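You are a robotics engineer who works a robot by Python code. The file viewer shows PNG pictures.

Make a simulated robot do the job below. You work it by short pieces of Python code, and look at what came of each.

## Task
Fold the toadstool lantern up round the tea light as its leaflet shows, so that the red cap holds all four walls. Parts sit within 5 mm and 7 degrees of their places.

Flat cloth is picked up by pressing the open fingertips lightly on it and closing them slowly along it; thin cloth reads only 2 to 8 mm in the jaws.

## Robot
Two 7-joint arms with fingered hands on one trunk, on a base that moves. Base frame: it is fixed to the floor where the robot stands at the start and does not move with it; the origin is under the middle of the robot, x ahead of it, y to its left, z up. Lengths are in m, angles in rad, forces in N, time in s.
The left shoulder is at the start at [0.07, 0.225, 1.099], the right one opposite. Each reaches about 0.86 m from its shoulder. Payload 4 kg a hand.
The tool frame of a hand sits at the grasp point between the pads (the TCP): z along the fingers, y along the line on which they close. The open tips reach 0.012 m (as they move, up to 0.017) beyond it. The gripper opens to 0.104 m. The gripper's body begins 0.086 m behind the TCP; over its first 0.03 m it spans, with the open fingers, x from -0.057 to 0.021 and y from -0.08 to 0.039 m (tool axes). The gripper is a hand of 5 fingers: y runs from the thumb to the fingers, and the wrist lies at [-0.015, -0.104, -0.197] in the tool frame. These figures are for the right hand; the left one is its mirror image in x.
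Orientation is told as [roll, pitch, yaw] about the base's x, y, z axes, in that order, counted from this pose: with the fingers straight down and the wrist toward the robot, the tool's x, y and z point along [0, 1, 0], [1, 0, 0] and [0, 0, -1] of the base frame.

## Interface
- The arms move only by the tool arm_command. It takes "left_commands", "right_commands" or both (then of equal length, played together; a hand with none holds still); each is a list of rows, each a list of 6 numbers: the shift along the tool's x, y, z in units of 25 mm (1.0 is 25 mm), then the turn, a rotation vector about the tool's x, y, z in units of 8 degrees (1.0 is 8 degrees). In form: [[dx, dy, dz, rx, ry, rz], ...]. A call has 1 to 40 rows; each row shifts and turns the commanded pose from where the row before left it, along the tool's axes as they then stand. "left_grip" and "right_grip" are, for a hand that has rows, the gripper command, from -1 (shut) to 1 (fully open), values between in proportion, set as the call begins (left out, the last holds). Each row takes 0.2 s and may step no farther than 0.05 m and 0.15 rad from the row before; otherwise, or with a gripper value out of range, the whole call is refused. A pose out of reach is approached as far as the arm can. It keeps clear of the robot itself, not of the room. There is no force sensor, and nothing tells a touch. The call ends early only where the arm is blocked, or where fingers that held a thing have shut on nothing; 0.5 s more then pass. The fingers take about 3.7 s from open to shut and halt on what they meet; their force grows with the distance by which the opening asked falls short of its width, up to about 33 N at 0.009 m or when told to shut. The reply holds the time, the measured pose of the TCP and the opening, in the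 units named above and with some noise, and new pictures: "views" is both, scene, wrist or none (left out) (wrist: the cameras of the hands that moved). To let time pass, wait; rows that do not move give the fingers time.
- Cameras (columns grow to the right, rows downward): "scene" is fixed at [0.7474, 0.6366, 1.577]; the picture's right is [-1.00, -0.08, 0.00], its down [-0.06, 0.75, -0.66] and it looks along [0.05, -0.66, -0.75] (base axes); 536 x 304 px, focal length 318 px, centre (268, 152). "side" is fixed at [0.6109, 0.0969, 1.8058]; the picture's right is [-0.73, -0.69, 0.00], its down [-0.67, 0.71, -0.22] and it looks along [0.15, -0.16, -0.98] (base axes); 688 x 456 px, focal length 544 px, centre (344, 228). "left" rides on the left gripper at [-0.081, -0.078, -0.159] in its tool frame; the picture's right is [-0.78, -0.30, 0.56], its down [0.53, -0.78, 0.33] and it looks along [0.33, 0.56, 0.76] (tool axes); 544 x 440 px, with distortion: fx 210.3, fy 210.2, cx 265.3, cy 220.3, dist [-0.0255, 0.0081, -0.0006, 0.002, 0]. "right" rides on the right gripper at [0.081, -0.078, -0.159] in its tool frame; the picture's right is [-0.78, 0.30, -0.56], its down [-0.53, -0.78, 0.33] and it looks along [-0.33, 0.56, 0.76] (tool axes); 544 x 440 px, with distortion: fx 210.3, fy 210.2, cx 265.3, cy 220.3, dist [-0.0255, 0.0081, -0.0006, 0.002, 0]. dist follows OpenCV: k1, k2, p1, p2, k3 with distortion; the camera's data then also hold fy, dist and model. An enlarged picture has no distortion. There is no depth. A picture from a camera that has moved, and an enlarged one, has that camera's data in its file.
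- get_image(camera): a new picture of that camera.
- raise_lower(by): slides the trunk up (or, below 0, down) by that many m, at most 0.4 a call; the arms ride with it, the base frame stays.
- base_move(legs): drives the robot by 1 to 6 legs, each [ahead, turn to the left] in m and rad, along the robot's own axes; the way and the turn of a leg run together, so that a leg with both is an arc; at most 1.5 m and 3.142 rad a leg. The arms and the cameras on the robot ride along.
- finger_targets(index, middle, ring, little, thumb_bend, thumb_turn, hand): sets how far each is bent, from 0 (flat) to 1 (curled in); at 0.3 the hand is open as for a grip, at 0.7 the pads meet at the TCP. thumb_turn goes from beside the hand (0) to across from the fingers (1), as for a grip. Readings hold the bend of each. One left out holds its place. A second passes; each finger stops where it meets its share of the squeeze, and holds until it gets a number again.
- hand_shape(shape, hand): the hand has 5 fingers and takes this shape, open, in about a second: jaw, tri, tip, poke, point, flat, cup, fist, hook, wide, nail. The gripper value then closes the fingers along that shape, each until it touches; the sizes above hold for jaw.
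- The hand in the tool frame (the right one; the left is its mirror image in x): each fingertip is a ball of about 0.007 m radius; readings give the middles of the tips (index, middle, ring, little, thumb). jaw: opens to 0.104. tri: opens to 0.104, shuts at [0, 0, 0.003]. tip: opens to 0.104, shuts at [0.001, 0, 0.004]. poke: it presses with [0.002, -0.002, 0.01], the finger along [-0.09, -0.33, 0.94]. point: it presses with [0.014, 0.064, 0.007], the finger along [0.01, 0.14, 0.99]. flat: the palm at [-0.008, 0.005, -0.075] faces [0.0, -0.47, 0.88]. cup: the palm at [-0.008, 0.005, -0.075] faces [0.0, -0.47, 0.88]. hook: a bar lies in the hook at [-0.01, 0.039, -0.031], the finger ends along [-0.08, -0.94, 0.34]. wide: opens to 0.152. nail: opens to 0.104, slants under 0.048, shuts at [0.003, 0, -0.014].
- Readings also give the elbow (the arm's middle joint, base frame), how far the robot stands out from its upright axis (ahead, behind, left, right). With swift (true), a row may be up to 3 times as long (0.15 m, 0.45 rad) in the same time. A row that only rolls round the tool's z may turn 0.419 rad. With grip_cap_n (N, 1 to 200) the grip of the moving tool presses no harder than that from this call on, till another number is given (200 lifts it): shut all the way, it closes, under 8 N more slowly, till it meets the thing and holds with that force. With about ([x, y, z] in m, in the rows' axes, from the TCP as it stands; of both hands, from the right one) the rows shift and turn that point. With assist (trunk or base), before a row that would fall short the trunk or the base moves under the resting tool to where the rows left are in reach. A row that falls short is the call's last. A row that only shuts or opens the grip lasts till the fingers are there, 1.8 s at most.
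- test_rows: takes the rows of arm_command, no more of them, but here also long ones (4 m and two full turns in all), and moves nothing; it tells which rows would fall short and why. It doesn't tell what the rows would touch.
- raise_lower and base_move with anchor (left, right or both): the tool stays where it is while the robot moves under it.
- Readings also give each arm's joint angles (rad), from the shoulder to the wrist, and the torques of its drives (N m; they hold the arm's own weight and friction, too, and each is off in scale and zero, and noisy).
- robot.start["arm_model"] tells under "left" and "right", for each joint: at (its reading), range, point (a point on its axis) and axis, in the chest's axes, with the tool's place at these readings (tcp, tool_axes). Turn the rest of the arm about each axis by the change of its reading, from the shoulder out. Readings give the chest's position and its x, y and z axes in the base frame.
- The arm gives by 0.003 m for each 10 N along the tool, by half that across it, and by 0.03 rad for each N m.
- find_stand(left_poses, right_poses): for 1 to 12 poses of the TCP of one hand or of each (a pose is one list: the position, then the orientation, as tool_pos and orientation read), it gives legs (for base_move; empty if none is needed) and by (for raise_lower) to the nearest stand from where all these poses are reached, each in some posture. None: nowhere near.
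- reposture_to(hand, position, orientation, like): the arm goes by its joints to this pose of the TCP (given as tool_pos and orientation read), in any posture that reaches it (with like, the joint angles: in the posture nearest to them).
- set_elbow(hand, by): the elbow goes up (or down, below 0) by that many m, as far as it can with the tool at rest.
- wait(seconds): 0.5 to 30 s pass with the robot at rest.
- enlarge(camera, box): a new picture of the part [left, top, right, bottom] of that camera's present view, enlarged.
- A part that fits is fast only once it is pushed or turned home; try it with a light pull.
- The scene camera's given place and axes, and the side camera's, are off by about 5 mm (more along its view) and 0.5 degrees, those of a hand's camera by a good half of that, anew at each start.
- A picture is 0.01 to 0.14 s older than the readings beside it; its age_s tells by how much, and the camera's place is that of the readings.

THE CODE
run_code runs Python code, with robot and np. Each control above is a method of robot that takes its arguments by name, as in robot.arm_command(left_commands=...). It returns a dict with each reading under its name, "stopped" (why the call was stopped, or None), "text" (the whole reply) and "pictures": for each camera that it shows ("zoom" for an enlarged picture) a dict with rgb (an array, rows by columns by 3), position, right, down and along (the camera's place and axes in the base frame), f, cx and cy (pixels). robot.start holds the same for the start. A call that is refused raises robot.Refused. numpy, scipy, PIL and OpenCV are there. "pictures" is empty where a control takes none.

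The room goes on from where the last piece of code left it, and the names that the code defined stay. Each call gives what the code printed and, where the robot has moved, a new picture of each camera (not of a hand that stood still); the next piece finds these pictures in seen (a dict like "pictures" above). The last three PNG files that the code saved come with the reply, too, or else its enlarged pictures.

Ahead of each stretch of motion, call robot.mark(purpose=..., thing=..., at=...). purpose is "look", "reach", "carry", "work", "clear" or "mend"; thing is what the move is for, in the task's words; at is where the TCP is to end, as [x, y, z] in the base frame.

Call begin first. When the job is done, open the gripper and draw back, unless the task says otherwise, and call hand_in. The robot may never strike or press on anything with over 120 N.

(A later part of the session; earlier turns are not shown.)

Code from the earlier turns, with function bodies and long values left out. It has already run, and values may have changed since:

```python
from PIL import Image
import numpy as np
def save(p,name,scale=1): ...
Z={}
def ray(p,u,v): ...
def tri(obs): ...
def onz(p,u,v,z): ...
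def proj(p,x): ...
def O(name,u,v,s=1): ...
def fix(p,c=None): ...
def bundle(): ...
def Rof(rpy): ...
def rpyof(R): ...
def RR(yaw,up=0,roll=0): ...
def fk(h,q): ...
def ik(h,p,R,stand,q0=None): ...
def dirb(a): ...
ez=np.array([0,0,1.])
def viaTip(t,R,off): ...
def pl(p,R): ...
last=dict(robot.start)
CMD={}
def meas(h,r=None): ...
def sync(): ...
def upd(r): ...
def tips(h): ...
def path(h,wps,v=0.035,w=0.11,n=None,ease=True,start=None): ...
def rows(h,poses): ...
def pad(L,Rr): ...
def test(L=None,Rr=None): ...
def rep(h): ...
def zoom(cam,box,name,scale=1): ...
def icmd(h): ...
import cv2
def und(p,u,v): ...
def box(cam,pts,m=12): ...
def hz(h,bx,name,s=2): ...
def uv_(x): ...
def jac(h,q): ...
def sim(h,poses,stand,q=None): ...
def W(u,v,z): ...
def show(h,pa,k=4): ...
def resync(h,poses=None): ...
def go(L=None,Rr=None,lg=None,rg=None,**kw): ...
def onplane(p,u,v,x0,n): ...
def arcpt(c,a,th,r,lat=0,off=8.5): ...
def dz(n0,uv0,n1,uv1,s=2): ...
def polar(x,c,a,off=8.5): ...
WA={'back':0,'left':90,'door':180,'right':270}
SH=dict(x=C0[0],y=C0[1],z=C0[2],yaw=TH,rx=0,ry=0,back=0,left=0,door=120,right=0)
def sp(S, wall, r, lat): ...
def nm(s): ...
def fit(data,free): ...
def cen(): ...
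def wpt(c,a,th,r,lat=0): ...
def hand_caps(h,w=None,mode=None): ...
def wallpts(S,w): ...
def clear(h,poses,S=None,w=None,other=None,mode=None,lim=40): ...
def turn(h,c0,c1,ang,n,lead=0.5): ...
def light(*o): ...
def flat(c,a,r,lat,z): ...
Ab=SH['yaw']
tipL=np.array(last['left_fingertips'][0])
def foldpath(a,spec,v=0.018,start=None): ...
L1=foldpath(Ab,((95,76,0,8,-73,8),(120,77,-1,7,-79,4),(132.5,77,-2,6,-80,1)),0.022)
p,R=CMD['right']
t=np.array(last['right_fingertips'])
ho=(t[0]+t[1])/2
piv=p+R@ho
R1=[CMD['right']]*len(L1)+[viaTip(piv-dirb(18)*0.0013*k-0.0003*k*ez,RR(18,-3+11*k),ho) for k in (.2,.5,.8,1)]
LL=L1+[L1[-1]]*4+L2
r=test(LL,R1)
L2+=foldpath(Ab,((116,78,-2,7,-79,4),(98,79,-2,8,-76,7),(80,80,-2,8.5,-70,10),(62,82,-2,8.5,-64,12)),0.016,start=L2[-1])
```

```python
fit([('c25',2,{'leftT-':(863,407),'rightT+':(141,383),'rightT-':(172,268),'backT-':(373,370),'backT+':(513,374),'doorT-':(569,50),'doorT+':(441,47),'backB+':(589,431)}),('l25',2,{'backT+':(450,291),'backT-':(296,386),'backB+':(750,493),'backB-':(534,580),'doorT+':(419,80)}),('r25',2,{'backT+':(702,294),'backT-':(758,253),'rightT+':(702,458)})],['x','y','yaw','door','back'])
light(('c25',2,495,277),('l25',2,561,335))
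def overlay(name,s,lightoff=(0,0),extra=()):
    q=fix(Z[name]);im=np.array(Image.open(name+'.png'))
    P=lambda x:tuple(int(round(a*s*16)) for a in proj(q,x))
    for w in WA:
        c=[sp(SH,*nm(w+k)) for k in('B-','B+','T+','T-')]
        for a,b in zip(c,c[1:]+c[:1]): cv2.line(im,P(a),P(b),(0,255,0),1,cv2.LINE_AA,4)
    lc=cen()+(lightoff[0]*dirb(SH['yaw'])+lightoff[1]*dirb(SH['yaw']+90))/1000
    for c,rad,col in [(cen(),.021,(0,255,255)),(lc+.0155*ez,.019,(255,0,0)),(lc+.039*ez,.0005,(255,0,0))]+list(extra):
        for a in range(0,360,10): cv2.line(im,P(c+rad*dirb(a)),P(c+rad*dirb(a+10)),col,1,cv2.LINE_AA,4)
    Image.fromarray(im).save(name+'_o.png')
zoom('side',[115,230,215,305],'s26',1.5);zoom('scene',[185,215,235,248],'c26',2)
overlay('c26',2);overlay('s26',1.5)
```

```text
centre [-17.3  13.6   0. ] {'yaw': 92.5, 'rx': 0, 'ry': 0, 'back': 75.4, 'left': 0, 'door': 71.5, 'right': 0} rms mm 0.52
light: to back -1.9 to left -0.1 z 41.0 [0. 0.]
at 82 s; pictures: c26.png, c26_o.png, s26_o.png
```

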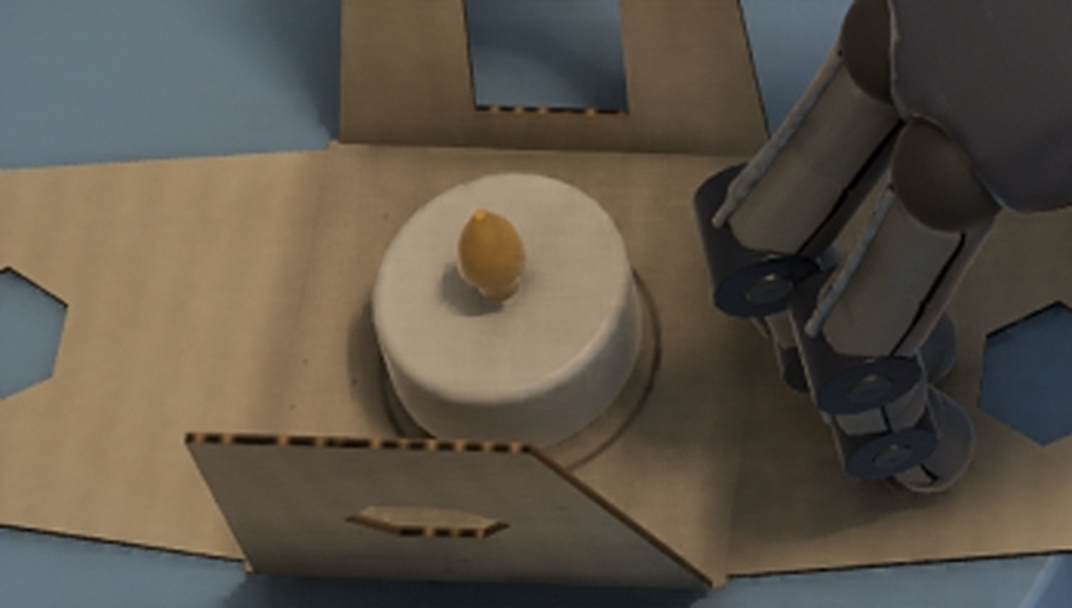

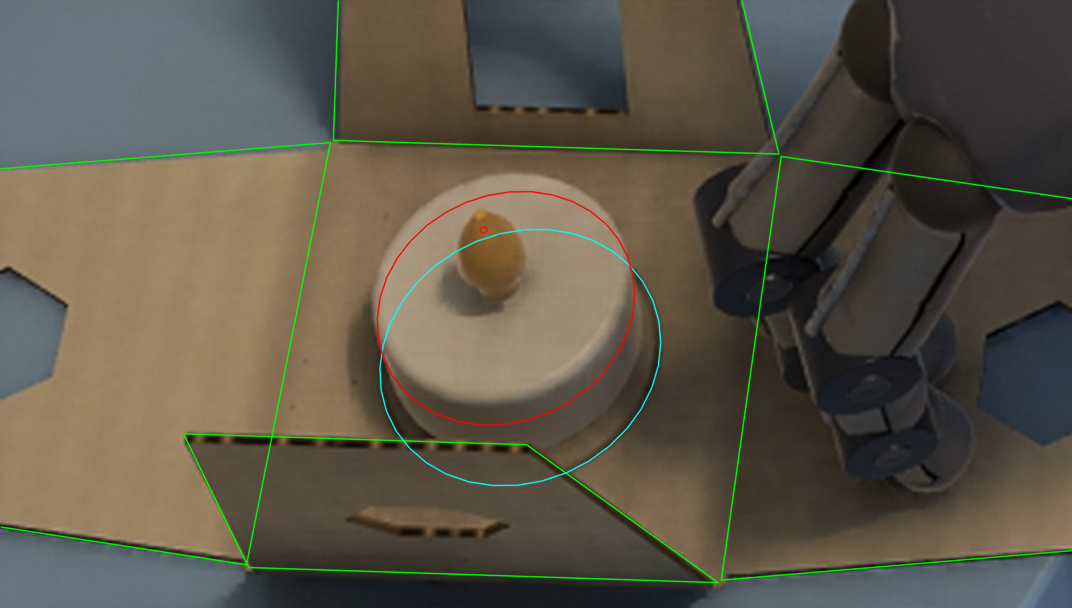

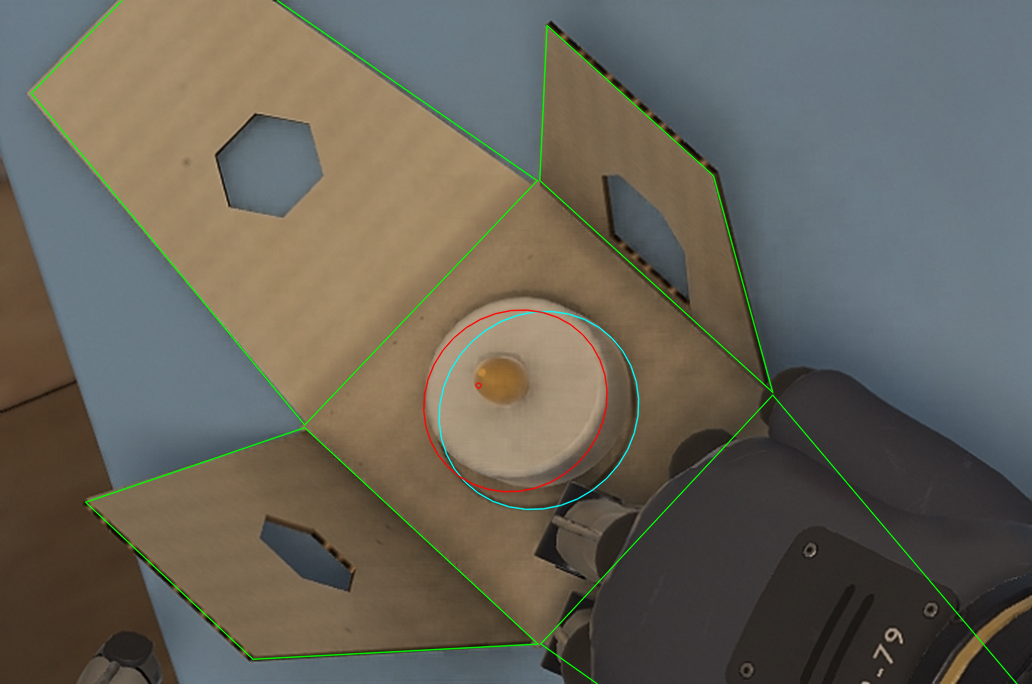

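```python
Ab=SH['yaw'];Al=Ab+90;Ad=Ab+180
tipL=np.array(last['left_fingertips'][0])
p,R=CMD['right'];Rp=RR(Ab-2,16)
Ra=path('right',[(p+0.045*ez+dirb(Al)*0.006,RR(22,8)),(flat(cen(),Al,75,48,92),RR(60,12)),(wpt(cen(),Ad,72,100,-25),RR(84,15)),(wpt(cen(),Ad,73,86),Rp)],n=15)
La=path('left',[viaTip(flat(cen(),Al,85,-105,45),RR(-42,15),tipL),viaTip(flat(cen(),Al,135,-55,-10),RR(-26,19),tipL),viaTip(flat(cen(),Al,127,-25,-21),RR(-20,20),tipL),viaTip(arcpt(cen(),Al,0,84,2,20),RR(-18,20),tipL)],n=15)
F3=((0,84,2,9,-18,20),(20,83,2,8.5,-18,20),(40,80,2,8.5,-19,19),(60,78,2,8.5,-20,17),(80,77,1,8.5,-20,14),(100,76,0,8,-20,10),(118,76,0,7,-20,6),(129,76,0,6,-20,3))
Lf=foldpath(Al,F3,0.015,start=La[-1])
r=test(La+Lf,Ra);clear('right',Ra,other=La,w=0.04);clear('left',La);clear('left',Lf,other=Ra[-1:]);clear('right',[Ra[-1]]*6,S=lambda i:dict(SH,left=60+15*i),w=0.0);show('left',La+Lf,3);show('right',Ra)
```

```text
every row is in reach
left fingertips at the last pose, as now bent (base frame): [[0.955, 0.234, 0.823], [0.864, 0.291, 0.85], [0.866, 0.306, 0.856], [0.87, 0.316, 0.86], [0.845, 0.279, 0.79]]
right fingertips at the last pose, as now bent (base frame): [[0.941, 0.199, 0.847], [0.957, 0.2, 0.847], [0.975, 0.151, 0.895], [0.987, 0.148, 0.901], [0.955, 0.119, 0.827]]
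right {'back': (33.0, 'index', 0), 'left': (11.6, 'thumbtip', 0), 'door': (18.9, 'middletip', 12), 'table': (18.7, 'thumbtip', 0), 'other': (61.7, 'index', 2)}
left {'back': (23.0, 'indextip', 0), 'left': (7.7, 'index', 14), 'table': (12.8, 'indextip', 14)}
left {'back': (13.3, 'ring_c', 15), 'left': (-5.8, 'index', 1), 'table': (12.7, 'indextip', 1), 'other': (13.5, 'indextip', 13)}
right {'left': (14.4, 'index', 3), 'door': (0.0, 'thumbtip', 0)}
   left [ 0.42  0.88 -0.48  1.45  1.74 -1.15 -1.23] [0.538 0.53  0.978]
   left [ 0.08  1.04 -0.34  1.71  1.78 -0.87 -1.12] [0.462 0.551 0.998]
   left [-0.36  1.15 -0.18  1.89  1.8  -0.49 -1.05] [0.398 0.559 1.031]
   left [-0.57  1.02 -0.23  2.01  1.19 -0.19 -0.56] [0.353 0.53  1.009]
   left [-0.61  0.52 -0.11  2.05  0.75 -0.38 -0.47] [0.302 0.404 0.922]
   left [-0.61  0.36 -0.11  2.09  0.61 -0.48 -0.45] [0.298 0.357 0.904]
   left [-0.62  0.35 -0.07  2.19  0.59 -0.58 -0.41] [0.296 0.353 0.904]
   left [-0.53  0.35 -0.04  2.27  0.57 -0.77 -0.34] [0.32  0.358 0.891]
   left [-0.34  0.35 -0.05  2.29  0.54 -1.02 -0.25] [0.374 0.367 0.87 ]
   left [-0.12  0.35 -0.11  2.21  0.51 -1.24 -0.18] [0.441 0.374 0.858]
   left [ 0.04  0.33 -0.16  2.11  0.48 -1.37 -0.15] [0.489 0.376 0.857]
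   left [ 0.04  0.33 -0.16  2.11  0.48 -1.37 -0.15] [0.489 0.376 0.857]
   right [ 1.21 -0.   -1.89  1.73  0.37 -1.47  1.8 ] [ 0.846 -0.108  1.048]
   right [ 1.35  0.15 -1.88  1.93  0.4  -1.26  1.61] [ 0.867 -0.157  1.092]
   right [ 1.5   0.4  -1.97  1.99  0.44 -0.7   1.28] [ 0.869 -0.238  1.14 ]
   right [ 1.75  0.35 -2.3   1.73  0.65  0.02  1.  ] [ 0.87  -0.225  1.213]
   right [ 1.76  0.24 -2.42  1.52  0.64  0.29  1.02] [ 0.872 -0.189  1.217]
at 82 s; pictures: scene, side
```

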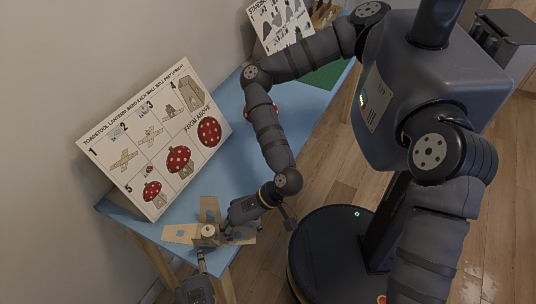

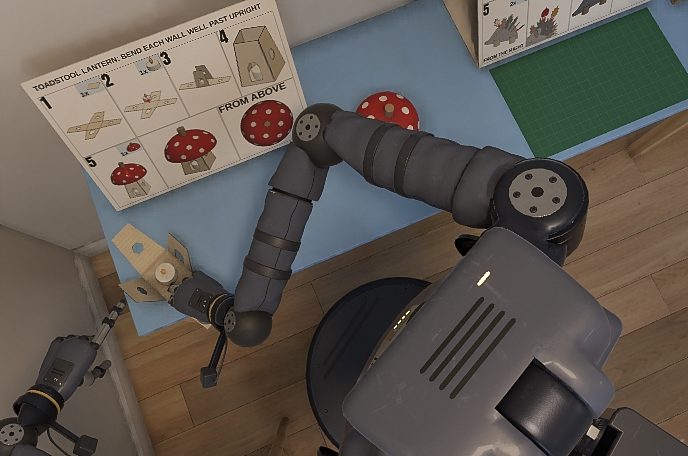

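```python
robot.mark(purpose='reach',thing='left wall of the lantern',at=list(La[-1][0]))
go(La[:4],Ra[:4])
go(La[4:],Ra[4:],rg=0.03)
print(last['right_shape'])
if last['right_shape']=='tri':
    go(Rr=[CMD['right']],rg=0.0,grip_cap_n=5)
hz('right',[90,140,330,340],'r27');zoom('scene',[165,185,270,275],'c27',2);hz('left',[150,50,340,220],'l27')
```

```text
left [0.8451 0.4021 0.7735] [  0.2 -13.5 -51.9] err mm [-1.6  1.1 -1.1] deg [0.2 0.1 0.1] w 0.1077 
  q [0.068, 1.052, -0.353, 1.709, 1.794, -0.859, -1.126] tq [6.35, 7.59, 7.01, 3.96, 0.45, 0.2, -0.08] el [0.4619, 0.5526, 0.9991] 
  bend [0.0, 1.0, 1.0, 1.0, 0.56, 0.96] tips [[-0.0118, 0.0962, -0.0253], [0.01, -0.0073, -0.0568], [0.0252, -0.0106, -0.0631], [0.0355, -0.0098, -0.0671], [-0.0068, -0.0232, 0.0013]]
right [0.852  0.2229 0.8295] [ 0.2 -8.7 30.8] err mm [-2.  -1.   0.6] deg [-0.2  0.1 -0. ] w 0.0685 
  q [1.316, 0.094, -1.873, 1.892, 0.403, -1.363, 1.679] tq [14.26, -1.12, 7.66, 1.36, -0.83, -0.03, -0.03] el [0.8651, -0.1388, 1.0821] 
  bend [0.55, 0.54, 0.95, 0.96, 0.33, 1.0] tips [[0.0082, 0.0271, 0.0039], [-0.0081, 0.0265, 0.0037], [-0.0248, -0.0068, -0.0551], [-0.0366, -0.0083, -0.0621], [-0.005, -0.0556, 0.0017]]
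NOTE ["left joints allow a turn about the tool's z of: [2.618, -0.349]", "right joints allow a turn about the tool's z of: [1.745, -1.396]"]
left [0.7542 0.2626 0.6839] [  0.2 -19.8 -17.9] err mm [-0.2 -0.2 -1.5] deg [0.2 0.2 0.1] w 0.1076 
  q [-0.607, 0.353, -0.106, 2.066, 0.625, -0.463, -0.48] tq [-0.81, 1.42, 1.65, 7.33, -0.03, 0.45, -0.01] el [0.2992, 0.3527, 0.9066] 
  bend [0.0, 1.0, 1.0, 1.0, 0.56, 0.96] tips [[-0.0108, 0.096, -0.0249], [0.01, -0.0073, -0.0568], [0.0252, -0.0106, -0.0631], [0.0355, -0.0098, -0.0671], [-0.0068, -0.0232, 0.0013]]
right [0.9484 0.1729 0.8424] [  0.2 -16.   90.7] err mm [-1.5  0.2 -1.7] deg [-0.   0.2  0.3] w 0.0306 
  q [1.745, 0.248, -2.396, 1.525, 0.574, 0.279, 1.061] tq [17.49, 1.07, 6.76, -1.79, 0.16, 0.41, -0.08] el [0.8754, -0.1954, 1.2104] 
  bend [0.59, 0.59, 0.95, 0.96, 0.59, 1.0] tips [[0.0084, 0.0219, 0.0042], [-0.0097, 0.0213, 0.0035], [-0.0248, -0.0068, -0.0551], [-0.0355, -0.0078, -0.0606], [-0.0001, -0.0232, 0.0029]]
NOTE ["left joints allow a turn about the tool's z of: [4.887, -0.349]", "right joints allow a turn about the tool's z of: [3.316, -2.618]"]
tri
right [0.9482 0.173  0.8429] [  0.2 -16.1  90.5] err mm [-1.7  0.3 -1.2] deg [0.1 0.2 0.1] w 0.0 
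  q [1.747, 0.25, -2.395, 1.527, 0.574, 0.276, 1.061] tq [17.36, 0.62, 6.42, -2.08, 0.14, 0.44, -0.09] el [0.8754, -0.1954, 1.2104] 
  bend [0.7, 0.7, 0.95, 0.96, 0.7, 1.0] tips [[0.0092, 0.0062, 0.004], [-0.0083, 0.0072, 0.0049], [-0.0257, -0.0068, -0.0562], [-0.037, -0.008, -0.0621], [0.0001, -0.0073, 0.0026]]
NOTE ["right joints allow a turn about the tool's z of: [3.316, -2.618]"]
at 87 s; pictures: scene, right, left, side, r27.png, c27.png, l27.png
```

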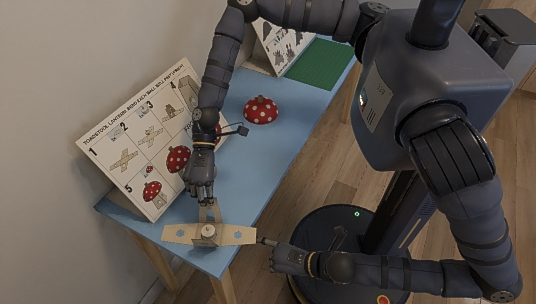

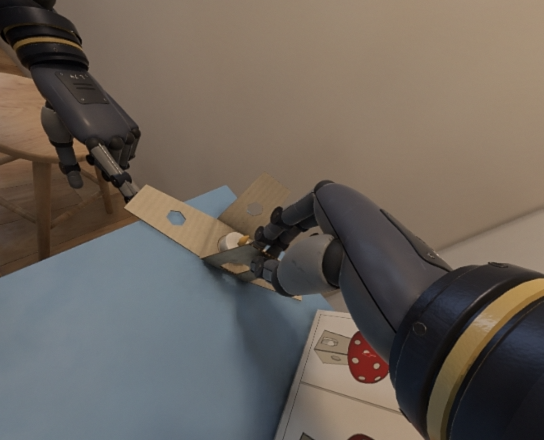

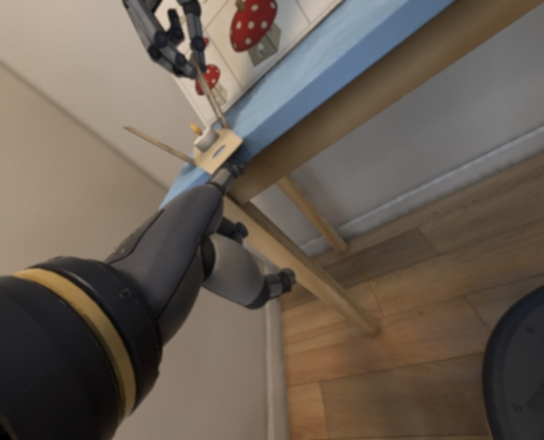

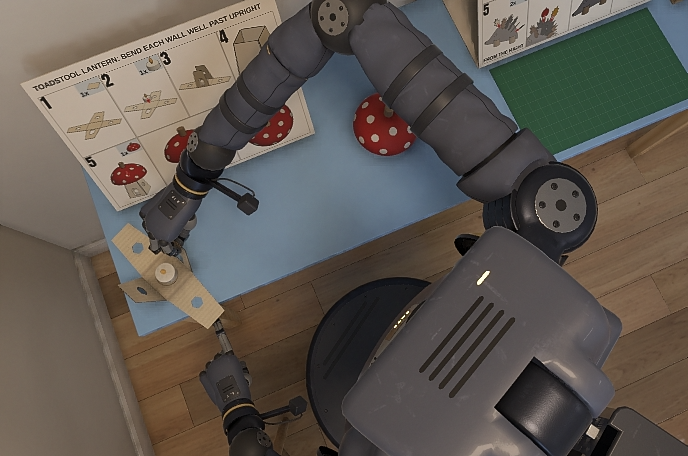

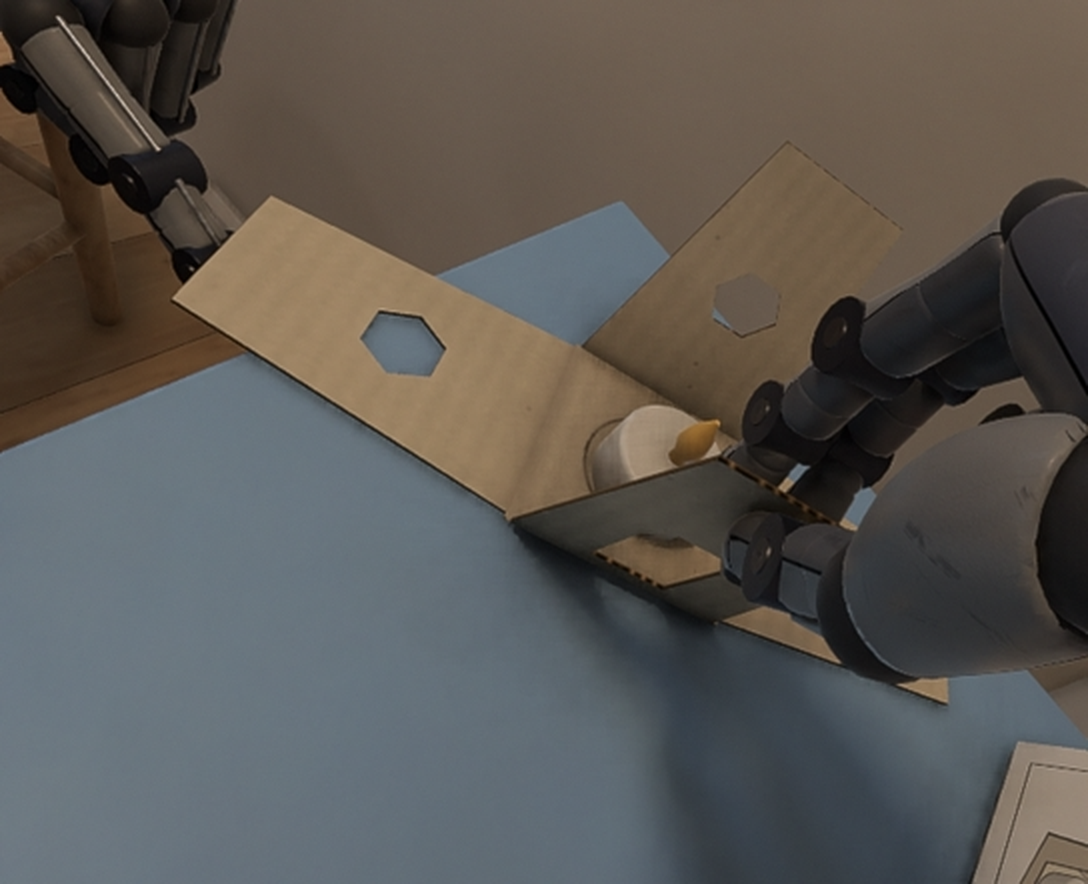

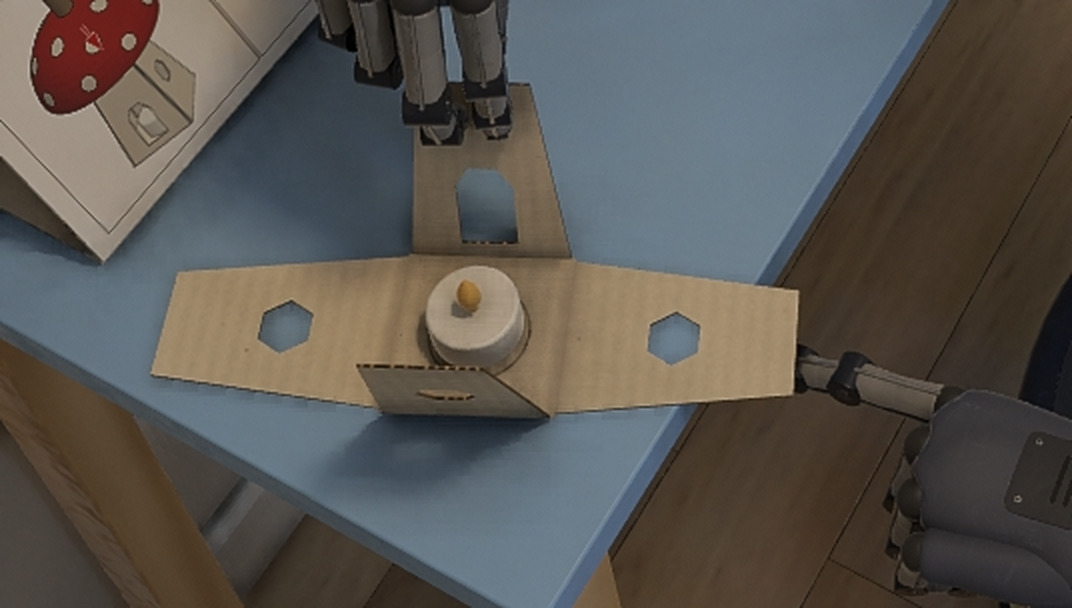

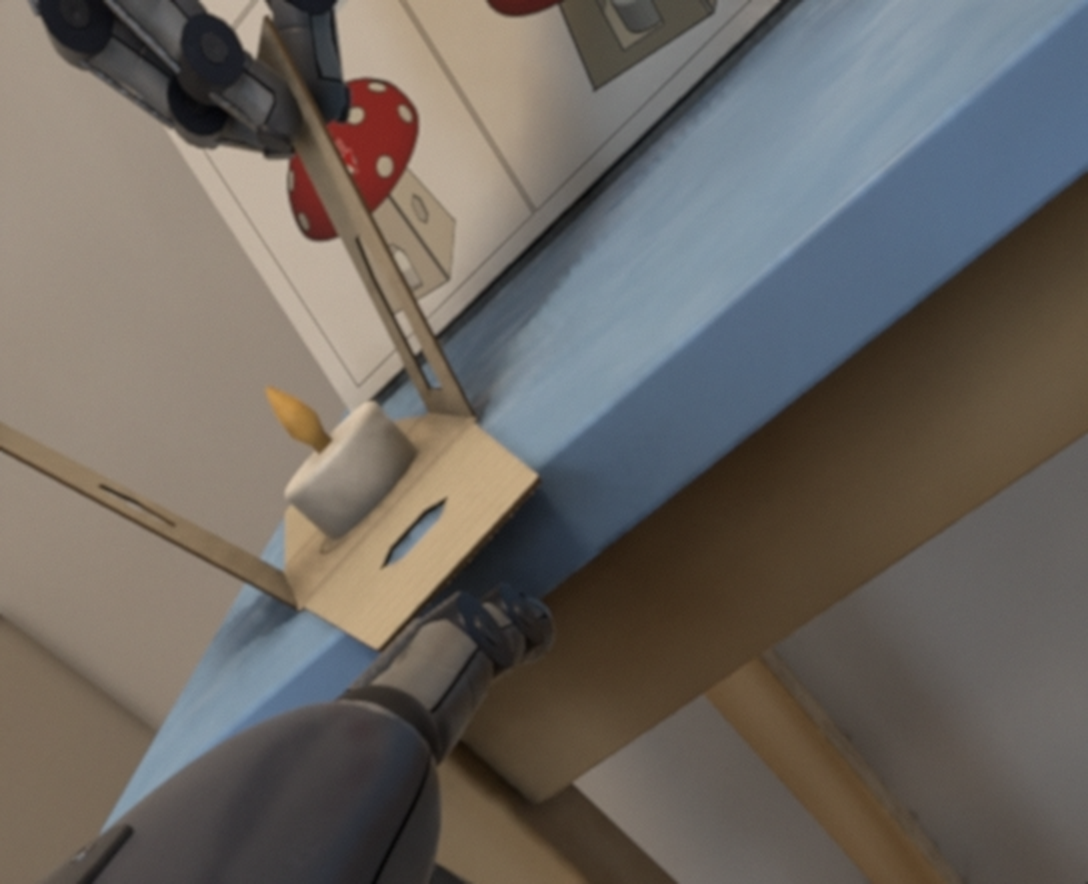

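```python
fit([('c27',2,{'leftT-':(793,394),'leftT+':(798,291),'rightT+':(151,374),'rightT-':(178,272),'backT-':(357,364),'backT+':(484,368),'doorT-':(528,84),'backB+':(551,416)}),('r27',2,{'backT+':(787,143),'backT-':(901,229),'leftT-':(271,196),'leftT+':(171,298),'doorT-':(722,456)})],['x','y','yaw','door','back'])
light(('c27',2,465,280),('l27',2,267,390),('r27',2,717,422))
Ab=SH['yaw'];Al=Ab+90;Ad=Ab+180
tipL=np.array(last['left_fingertips'][0])
F3=((0,84,5,9,-18,20),(20,83,5,8.5,-18,20),(40,80,5,8.5,-19,19),(60,78,4,8.5,-20,17),(80,77,3,8.5,-19,14),(100,76,2,8,-17,10),(118,76,1,7,-15,6),(129,76,0,6,-14,3))
Lf=foldpath(Al,F3[:4],0.015)
robot.mark(purpose='work',thing='left wall of the lantern',at=list(foldpath(Al,F3)[-1][0]))
go(Lf)
hz('right',[90,140,330,340],'r28');zoom('scene',[165,185,270,275],'c28',2);hz('left',[150,60,340,230],'l28')
```

```text
centre [-17.1  13.4   0. ] {'yaw': 92.6, 'rx': 0, 'ry': 0, 'back': 74.9, 'left': 0, 'door': 73.6, 'right': 0} rms mm 0.38
light: to back -1.6 to left -0.8 z 40.0 [0.0007 0.0007 0.0003]
left [0.7897 0.2651 0.7726] [  0.2 -17.  -19.8] err mm [-0.9  0.4 -0.9] deg [ 0.2 -0.   0.3] w 0.1077 
  q [-0.461, 0.326, -0.031, 2.295, 0.555, -0.887, -0.33] tq [0.71, 2.07, 2.06, 7.28, 0.11, 0.66, -0.06] el [0.3413, 0.3544, 0.8807] 
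  bend [0.01, 1.0, 1.0, 1.0, 0.56, 0.96] tips [[-0.0107, 0.0963, -0.0237], [0.01, -0.0073, -0.0568], [0.0252, -0.0106, -0.0631], [0.0355, -0.0098, -0.0671], [-0.0068, -0.0232, 0.0013]]
NOTE ["left joints allow a turn about the tool's z of: [4.887, -0.524]"]
at 90 s; pictures: scene, left, side, r28.png, c28.png, l28.png
```

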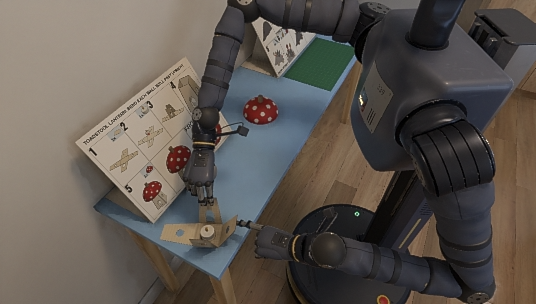

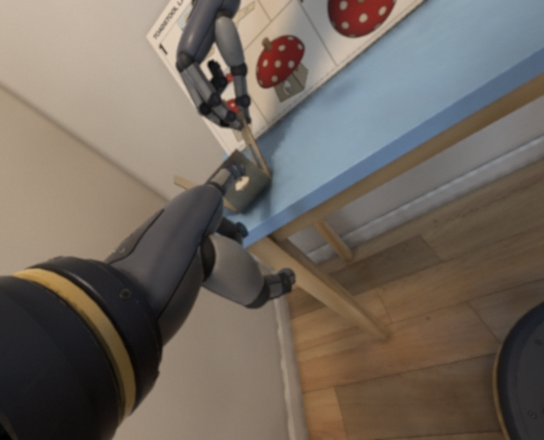

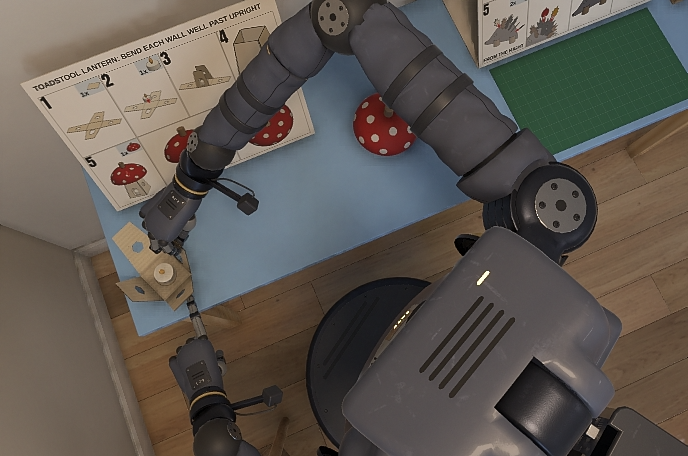

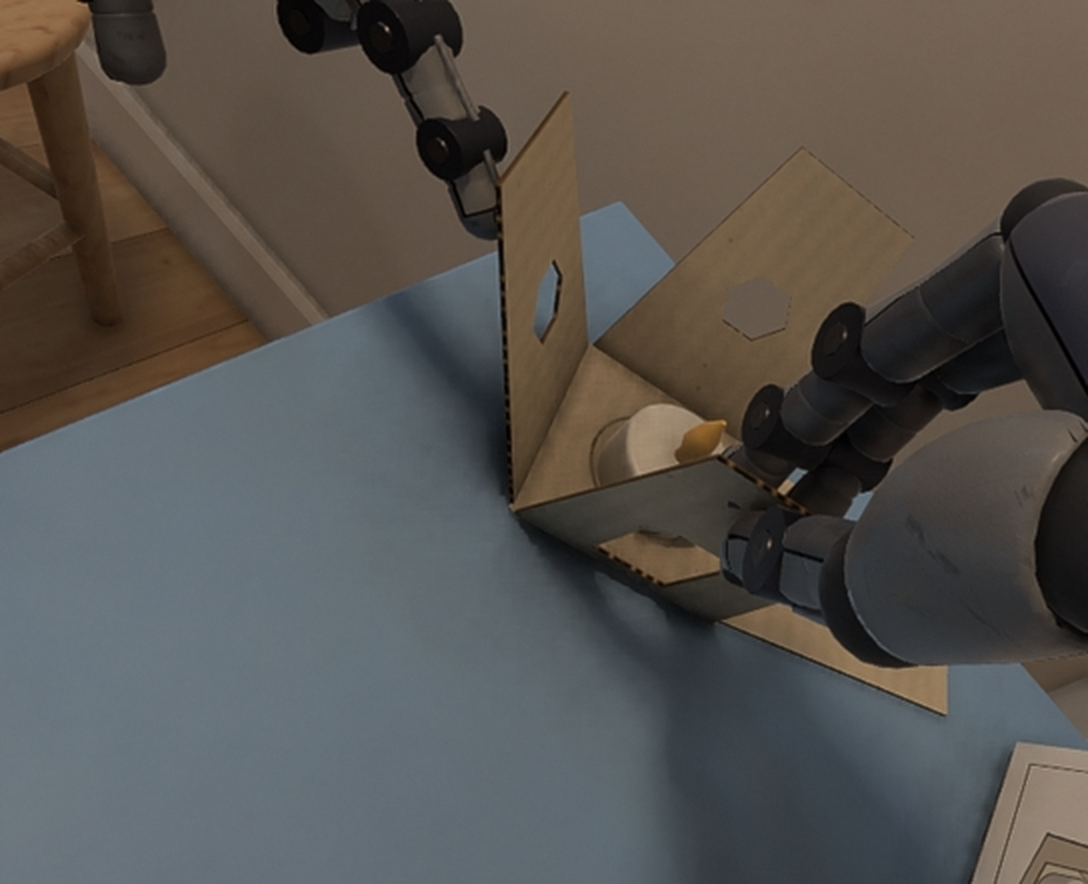

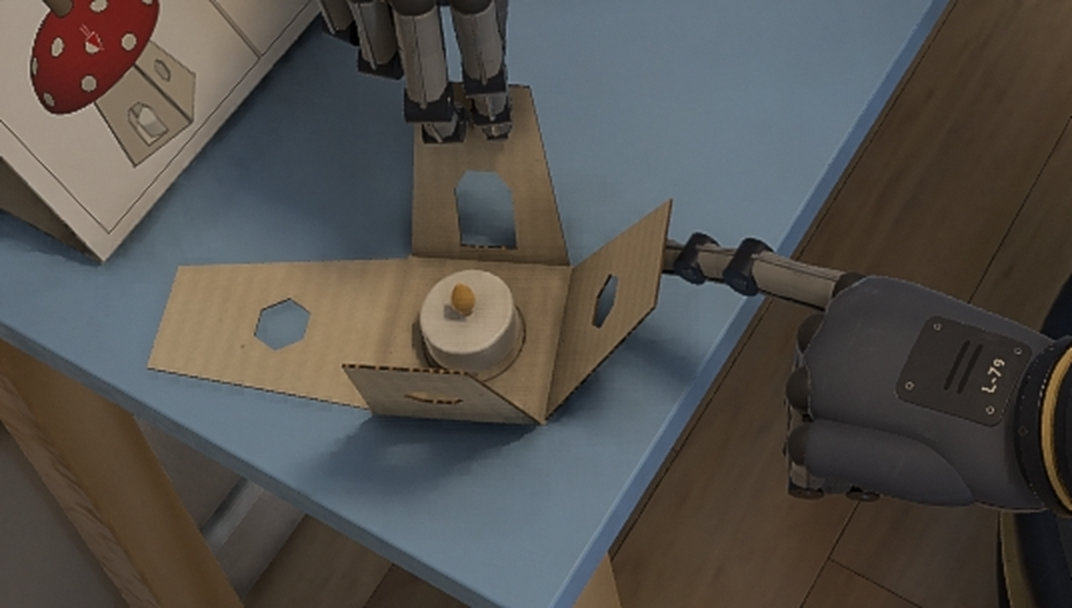

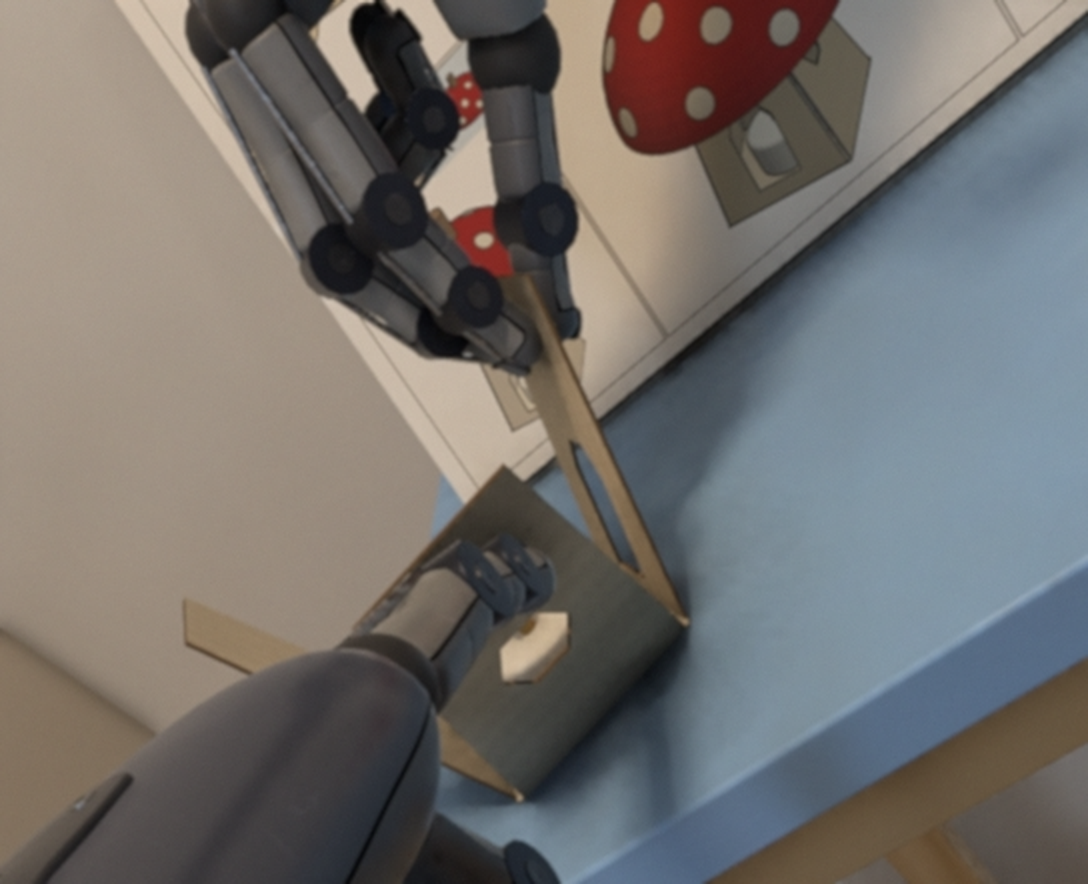

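```python
SH['left']=60
fit([('c28',2,{'leftT-':(656,307),'leftT+':(671,200),'rightT+':(147,367),'rightT-':(179,267),'backT-':(342,365),'backT+':(471,373),'doorT-':(527,86),'backB+':(543,423)}),('r28',2,{'backT+':(802,147),'backT-':(914,237),'leftT-':(568,92),'leftT+':(502,184),'doorT-':(720,456)})],['x','y','yaw','door','back','left'])
Ab=SH['yaw'];Al=Ab+90;Ad=Ab+180
tipL=np.array(last['left_fingertips'][0])
Lf=foldpath(Al,F3[4:],0.015);clear('left',Lf,other=[CMD['right']])
go(Lf)
print(polar(CMD['left'][0]+CMD['left'][1]@np.array(last['left_fingertips'][0]),cen(),Al,6),last['time'])
hz('right',[160,150,330,310],'r29');zoom('scene',[170,190,250,260],'c29',2);hz('left',[190,110,350,250],'l29')
```

```text
centre [-16.2  16.3   0. ] {'yaw': 90.4, 'rx': 0, 'ry': 0, 'back': 75.3, 'left': 58.7, 'door': 72.1, 'right': 0} rms mm 0.41
left {'back': (21.7, 'palm', 7), 'left': (-8.1, 'index', 1), 'table': (32.6, 'thumbtip', 7), 'other': (36.3, 'indextip', 5)}
left [0.8668 0.2678 0.794 ] [  0.3  -2.8 -13.6] err mm [-1.2 -1.2 -2.2] deg [0.4 0.1 0.4] w 0.1078 
  q [-0.002, 0.234, -0.162, 2.154, 0.323, -1.405, -0.084] tq [5.39, 0.73, 2.12, 7.01, -0.11, 0.49, -0.05] el [0.4831, 0.3449, 0.8486] 
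  bend [0.0, 1.0, 1.0, 1.0, 0.55, 0.96] tips [[-0.0108, 0.0959, -0.0256], [0.01, -0.0073, -0.0568], [0.0252, -0.0106, -0.0631], [0.0355, -0.0098, -0.0671], [-0.0068, -0.0232, 0.0013]]
NOTE ["left joints allow a turn about the tool's z of: [3.84, -0.698]"]
(np.float64(127.83067424158351), np.float64(77.27706833611224), np.float64(-0.027106276001996134)) 91.8
at 92 s; pictures: scene, left, side, r29.png, c29.png, l29.png
```

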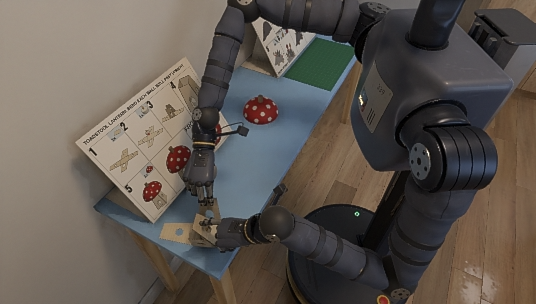

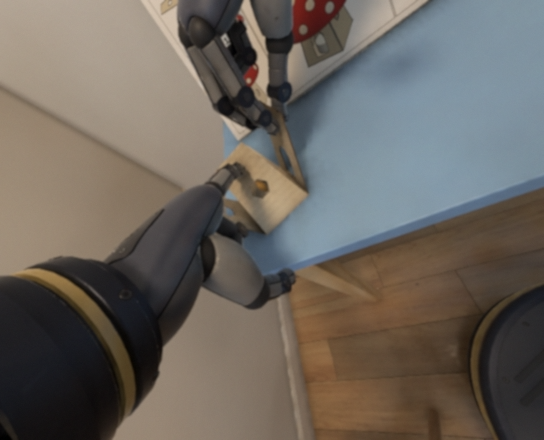

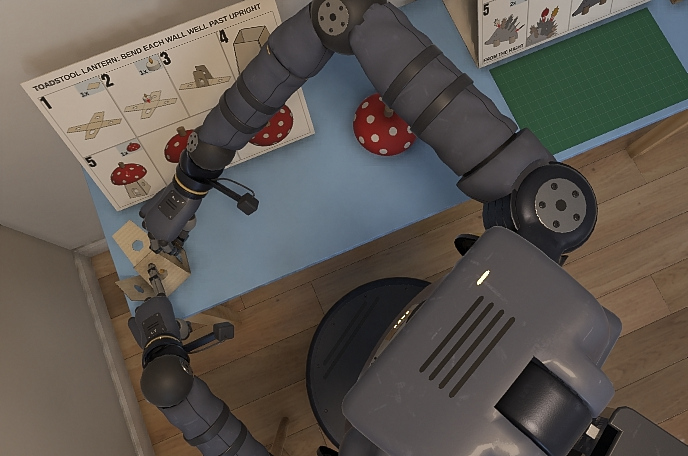

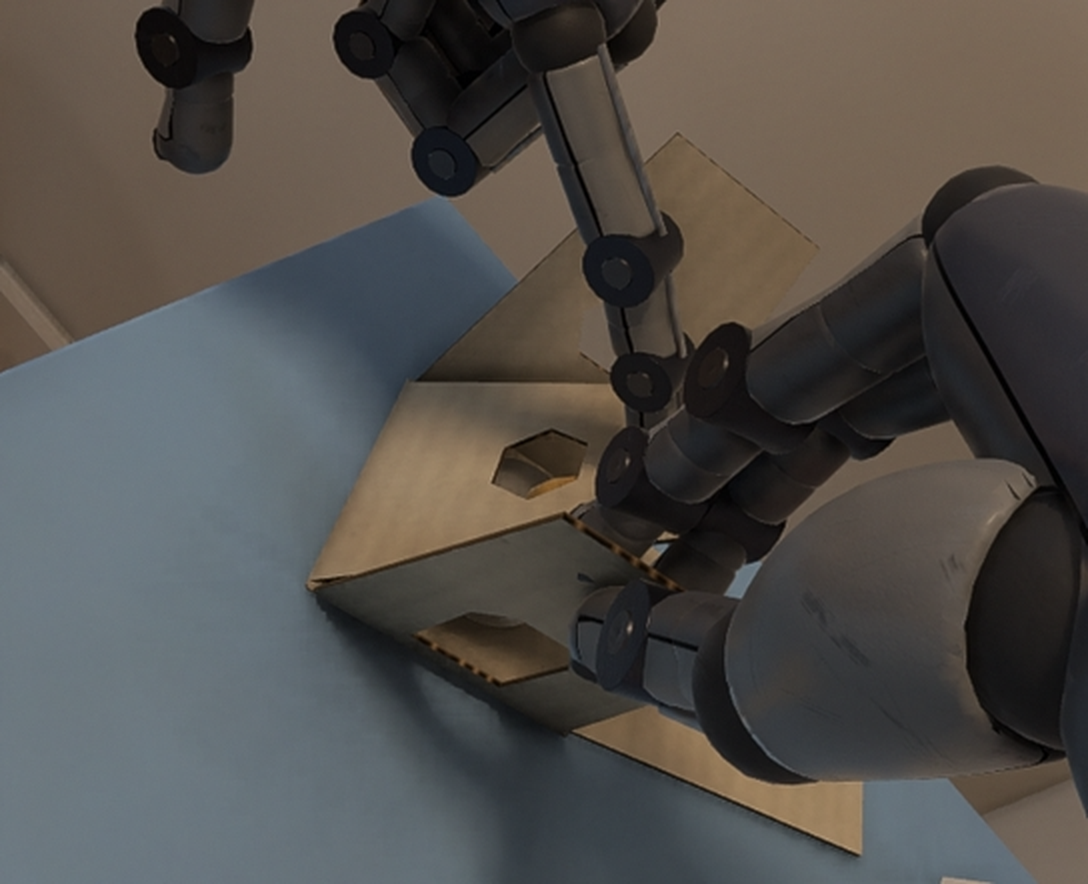

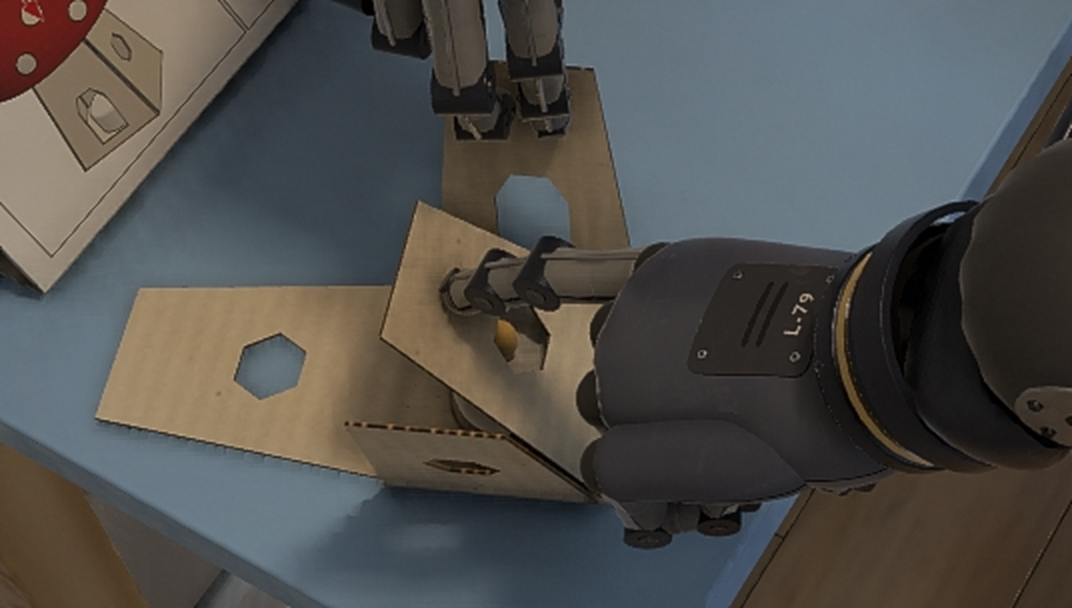

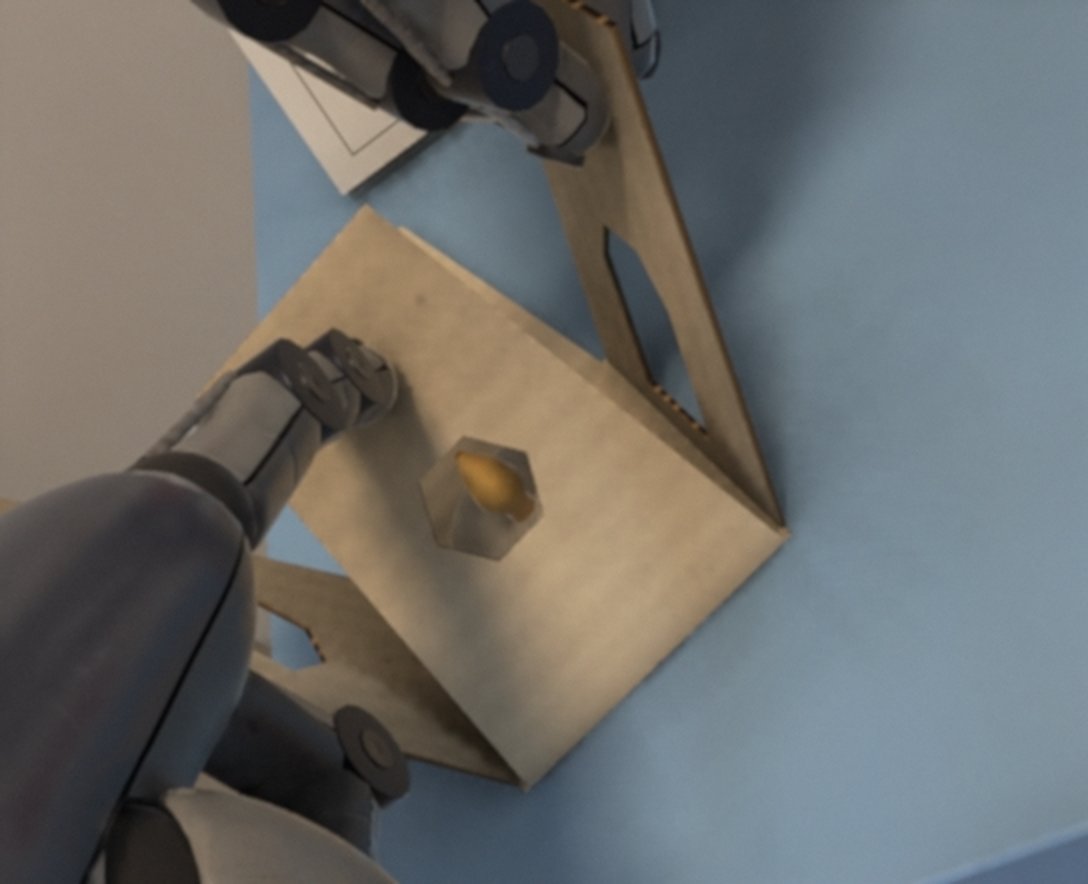

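```python
SH['left']=128
fit([('c29',2,{'leftT-':(381,337),'leftT+':(419,201),'rightT+':(95,418),'rightT-':(139,289),'backT-':(346,423),'backT+':(505,434),'doorT-':(593,69)}),('r29',2,{'backT+':(677,133),'backT-':(819,246),'doorT-':(567,513),'leftB+':(309,583),'leftB-':(408,381)}),('l29',2,{'leftT+':(365,205),'leftB+':(789,535),'leftB-':(527,790),'doorT-':(612,24)})],['x','y','yaw','door','back','left'])
Ab=SH['yaw'];Al=Ab+90;Ad=Ab+180
tipL=np.array(last['left_fingertips'][0])
th,r0,lat=polar(CMD['left'][0]+CMD['left'][1]@tipL,cen(),Al,6);add=float(np.clip(132.5-SH['left'],0.2,6));print(th,r0,lat,add)
L2=foldpath(Al,((th+add,r0,lat,6,-14,3),),0.004)
go(L2)
L2=foldpath(Al,((116,r0,lat,7,-15,5),(98,r0+1,lat,8,-17,8),(80,r0+2,lat,8.5,-19,11),(60,r0+3,lat,8.5,-21,13)),0.016)
robot.mark(purpose='clear',thing='left wall of the lantern',at=list(L2[-1][0]))
go(L2)
hz('right',[140,140,330,320],'r30');zoom('scene',[165,190,255,265],'c30',2);hz('left',[150,60,340,230],'l30')
```

```text
centre [-14.6  16.5   0. ] {'yaw': 89.2, 'rx': 0, 'ry': 0, 'back': 75.3, 'left': 129.1, 'door': 72.5, 'right': 0} rms mm 0.36
126.8910269410824 76.41327380802367 -0.6087835233919271 3.426652626294185
left [0.8715 0.2692 0.791 ] [  0.3  -2.8 -13.7] err mm [-0.3  0.3 -2.6] deg [0.4 0.1 0.3] w 0.108 
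  q [0.005, 0.234, -0.161, 2.135, 0.326, -1.393, -0.089] tq [5.79, 1.27, 2.15, 7.2, -0.16, 0.48, -0.01] el [0.4888, 0.3425, 0.8474] 
  bend [0.0, 1.0, 1.0, 1.0, 0.56, 0.96] tips [[-0.011, 0.0953, -0.0235], [0.01, -0.0073, -0.0568], [0.0252, -0.0106, -0.0631], [0.0355, -0.0098, -0.0671], [-0.0068, -0.0232, 0.0013]]
NOTE ["left joints allow a turn about the tool's z of: [3.84, -0.698]"]
left [0.7885 0.28   0.7802] [ -0.1 -12.8 -20.7] err mm [-2.4  1.6  0.1] deg [-0.   0.2  0.3] w 0.1079 
  q [-0.407, 0.36, -0.002, 2.309, 0.583, -1.023, -0.298] tq [1.63, 2.0, 2.33, 7.59, -0.02, 0.43, 0.03] el [0.3554, 0.3671, 0.8771] 
  bend [0.0, 1.0, 1.0, 1.0, 0.56, 0.96] tips [[-0.0103, 0.0964, -0.0248], [0.01, -0.0073, -0.0568], [0.0252, -0.0106, -0.0631], [0.0355, -0.0098, -0.0671], [-0.0068, -0.0232, 0.0013]]
NOTE ["left joints allow a turn about the tool's z of: [4.712, -0.524]"]
at 94 s; pictures: scene, left, side, r30.png, c30.png, l30.png
```

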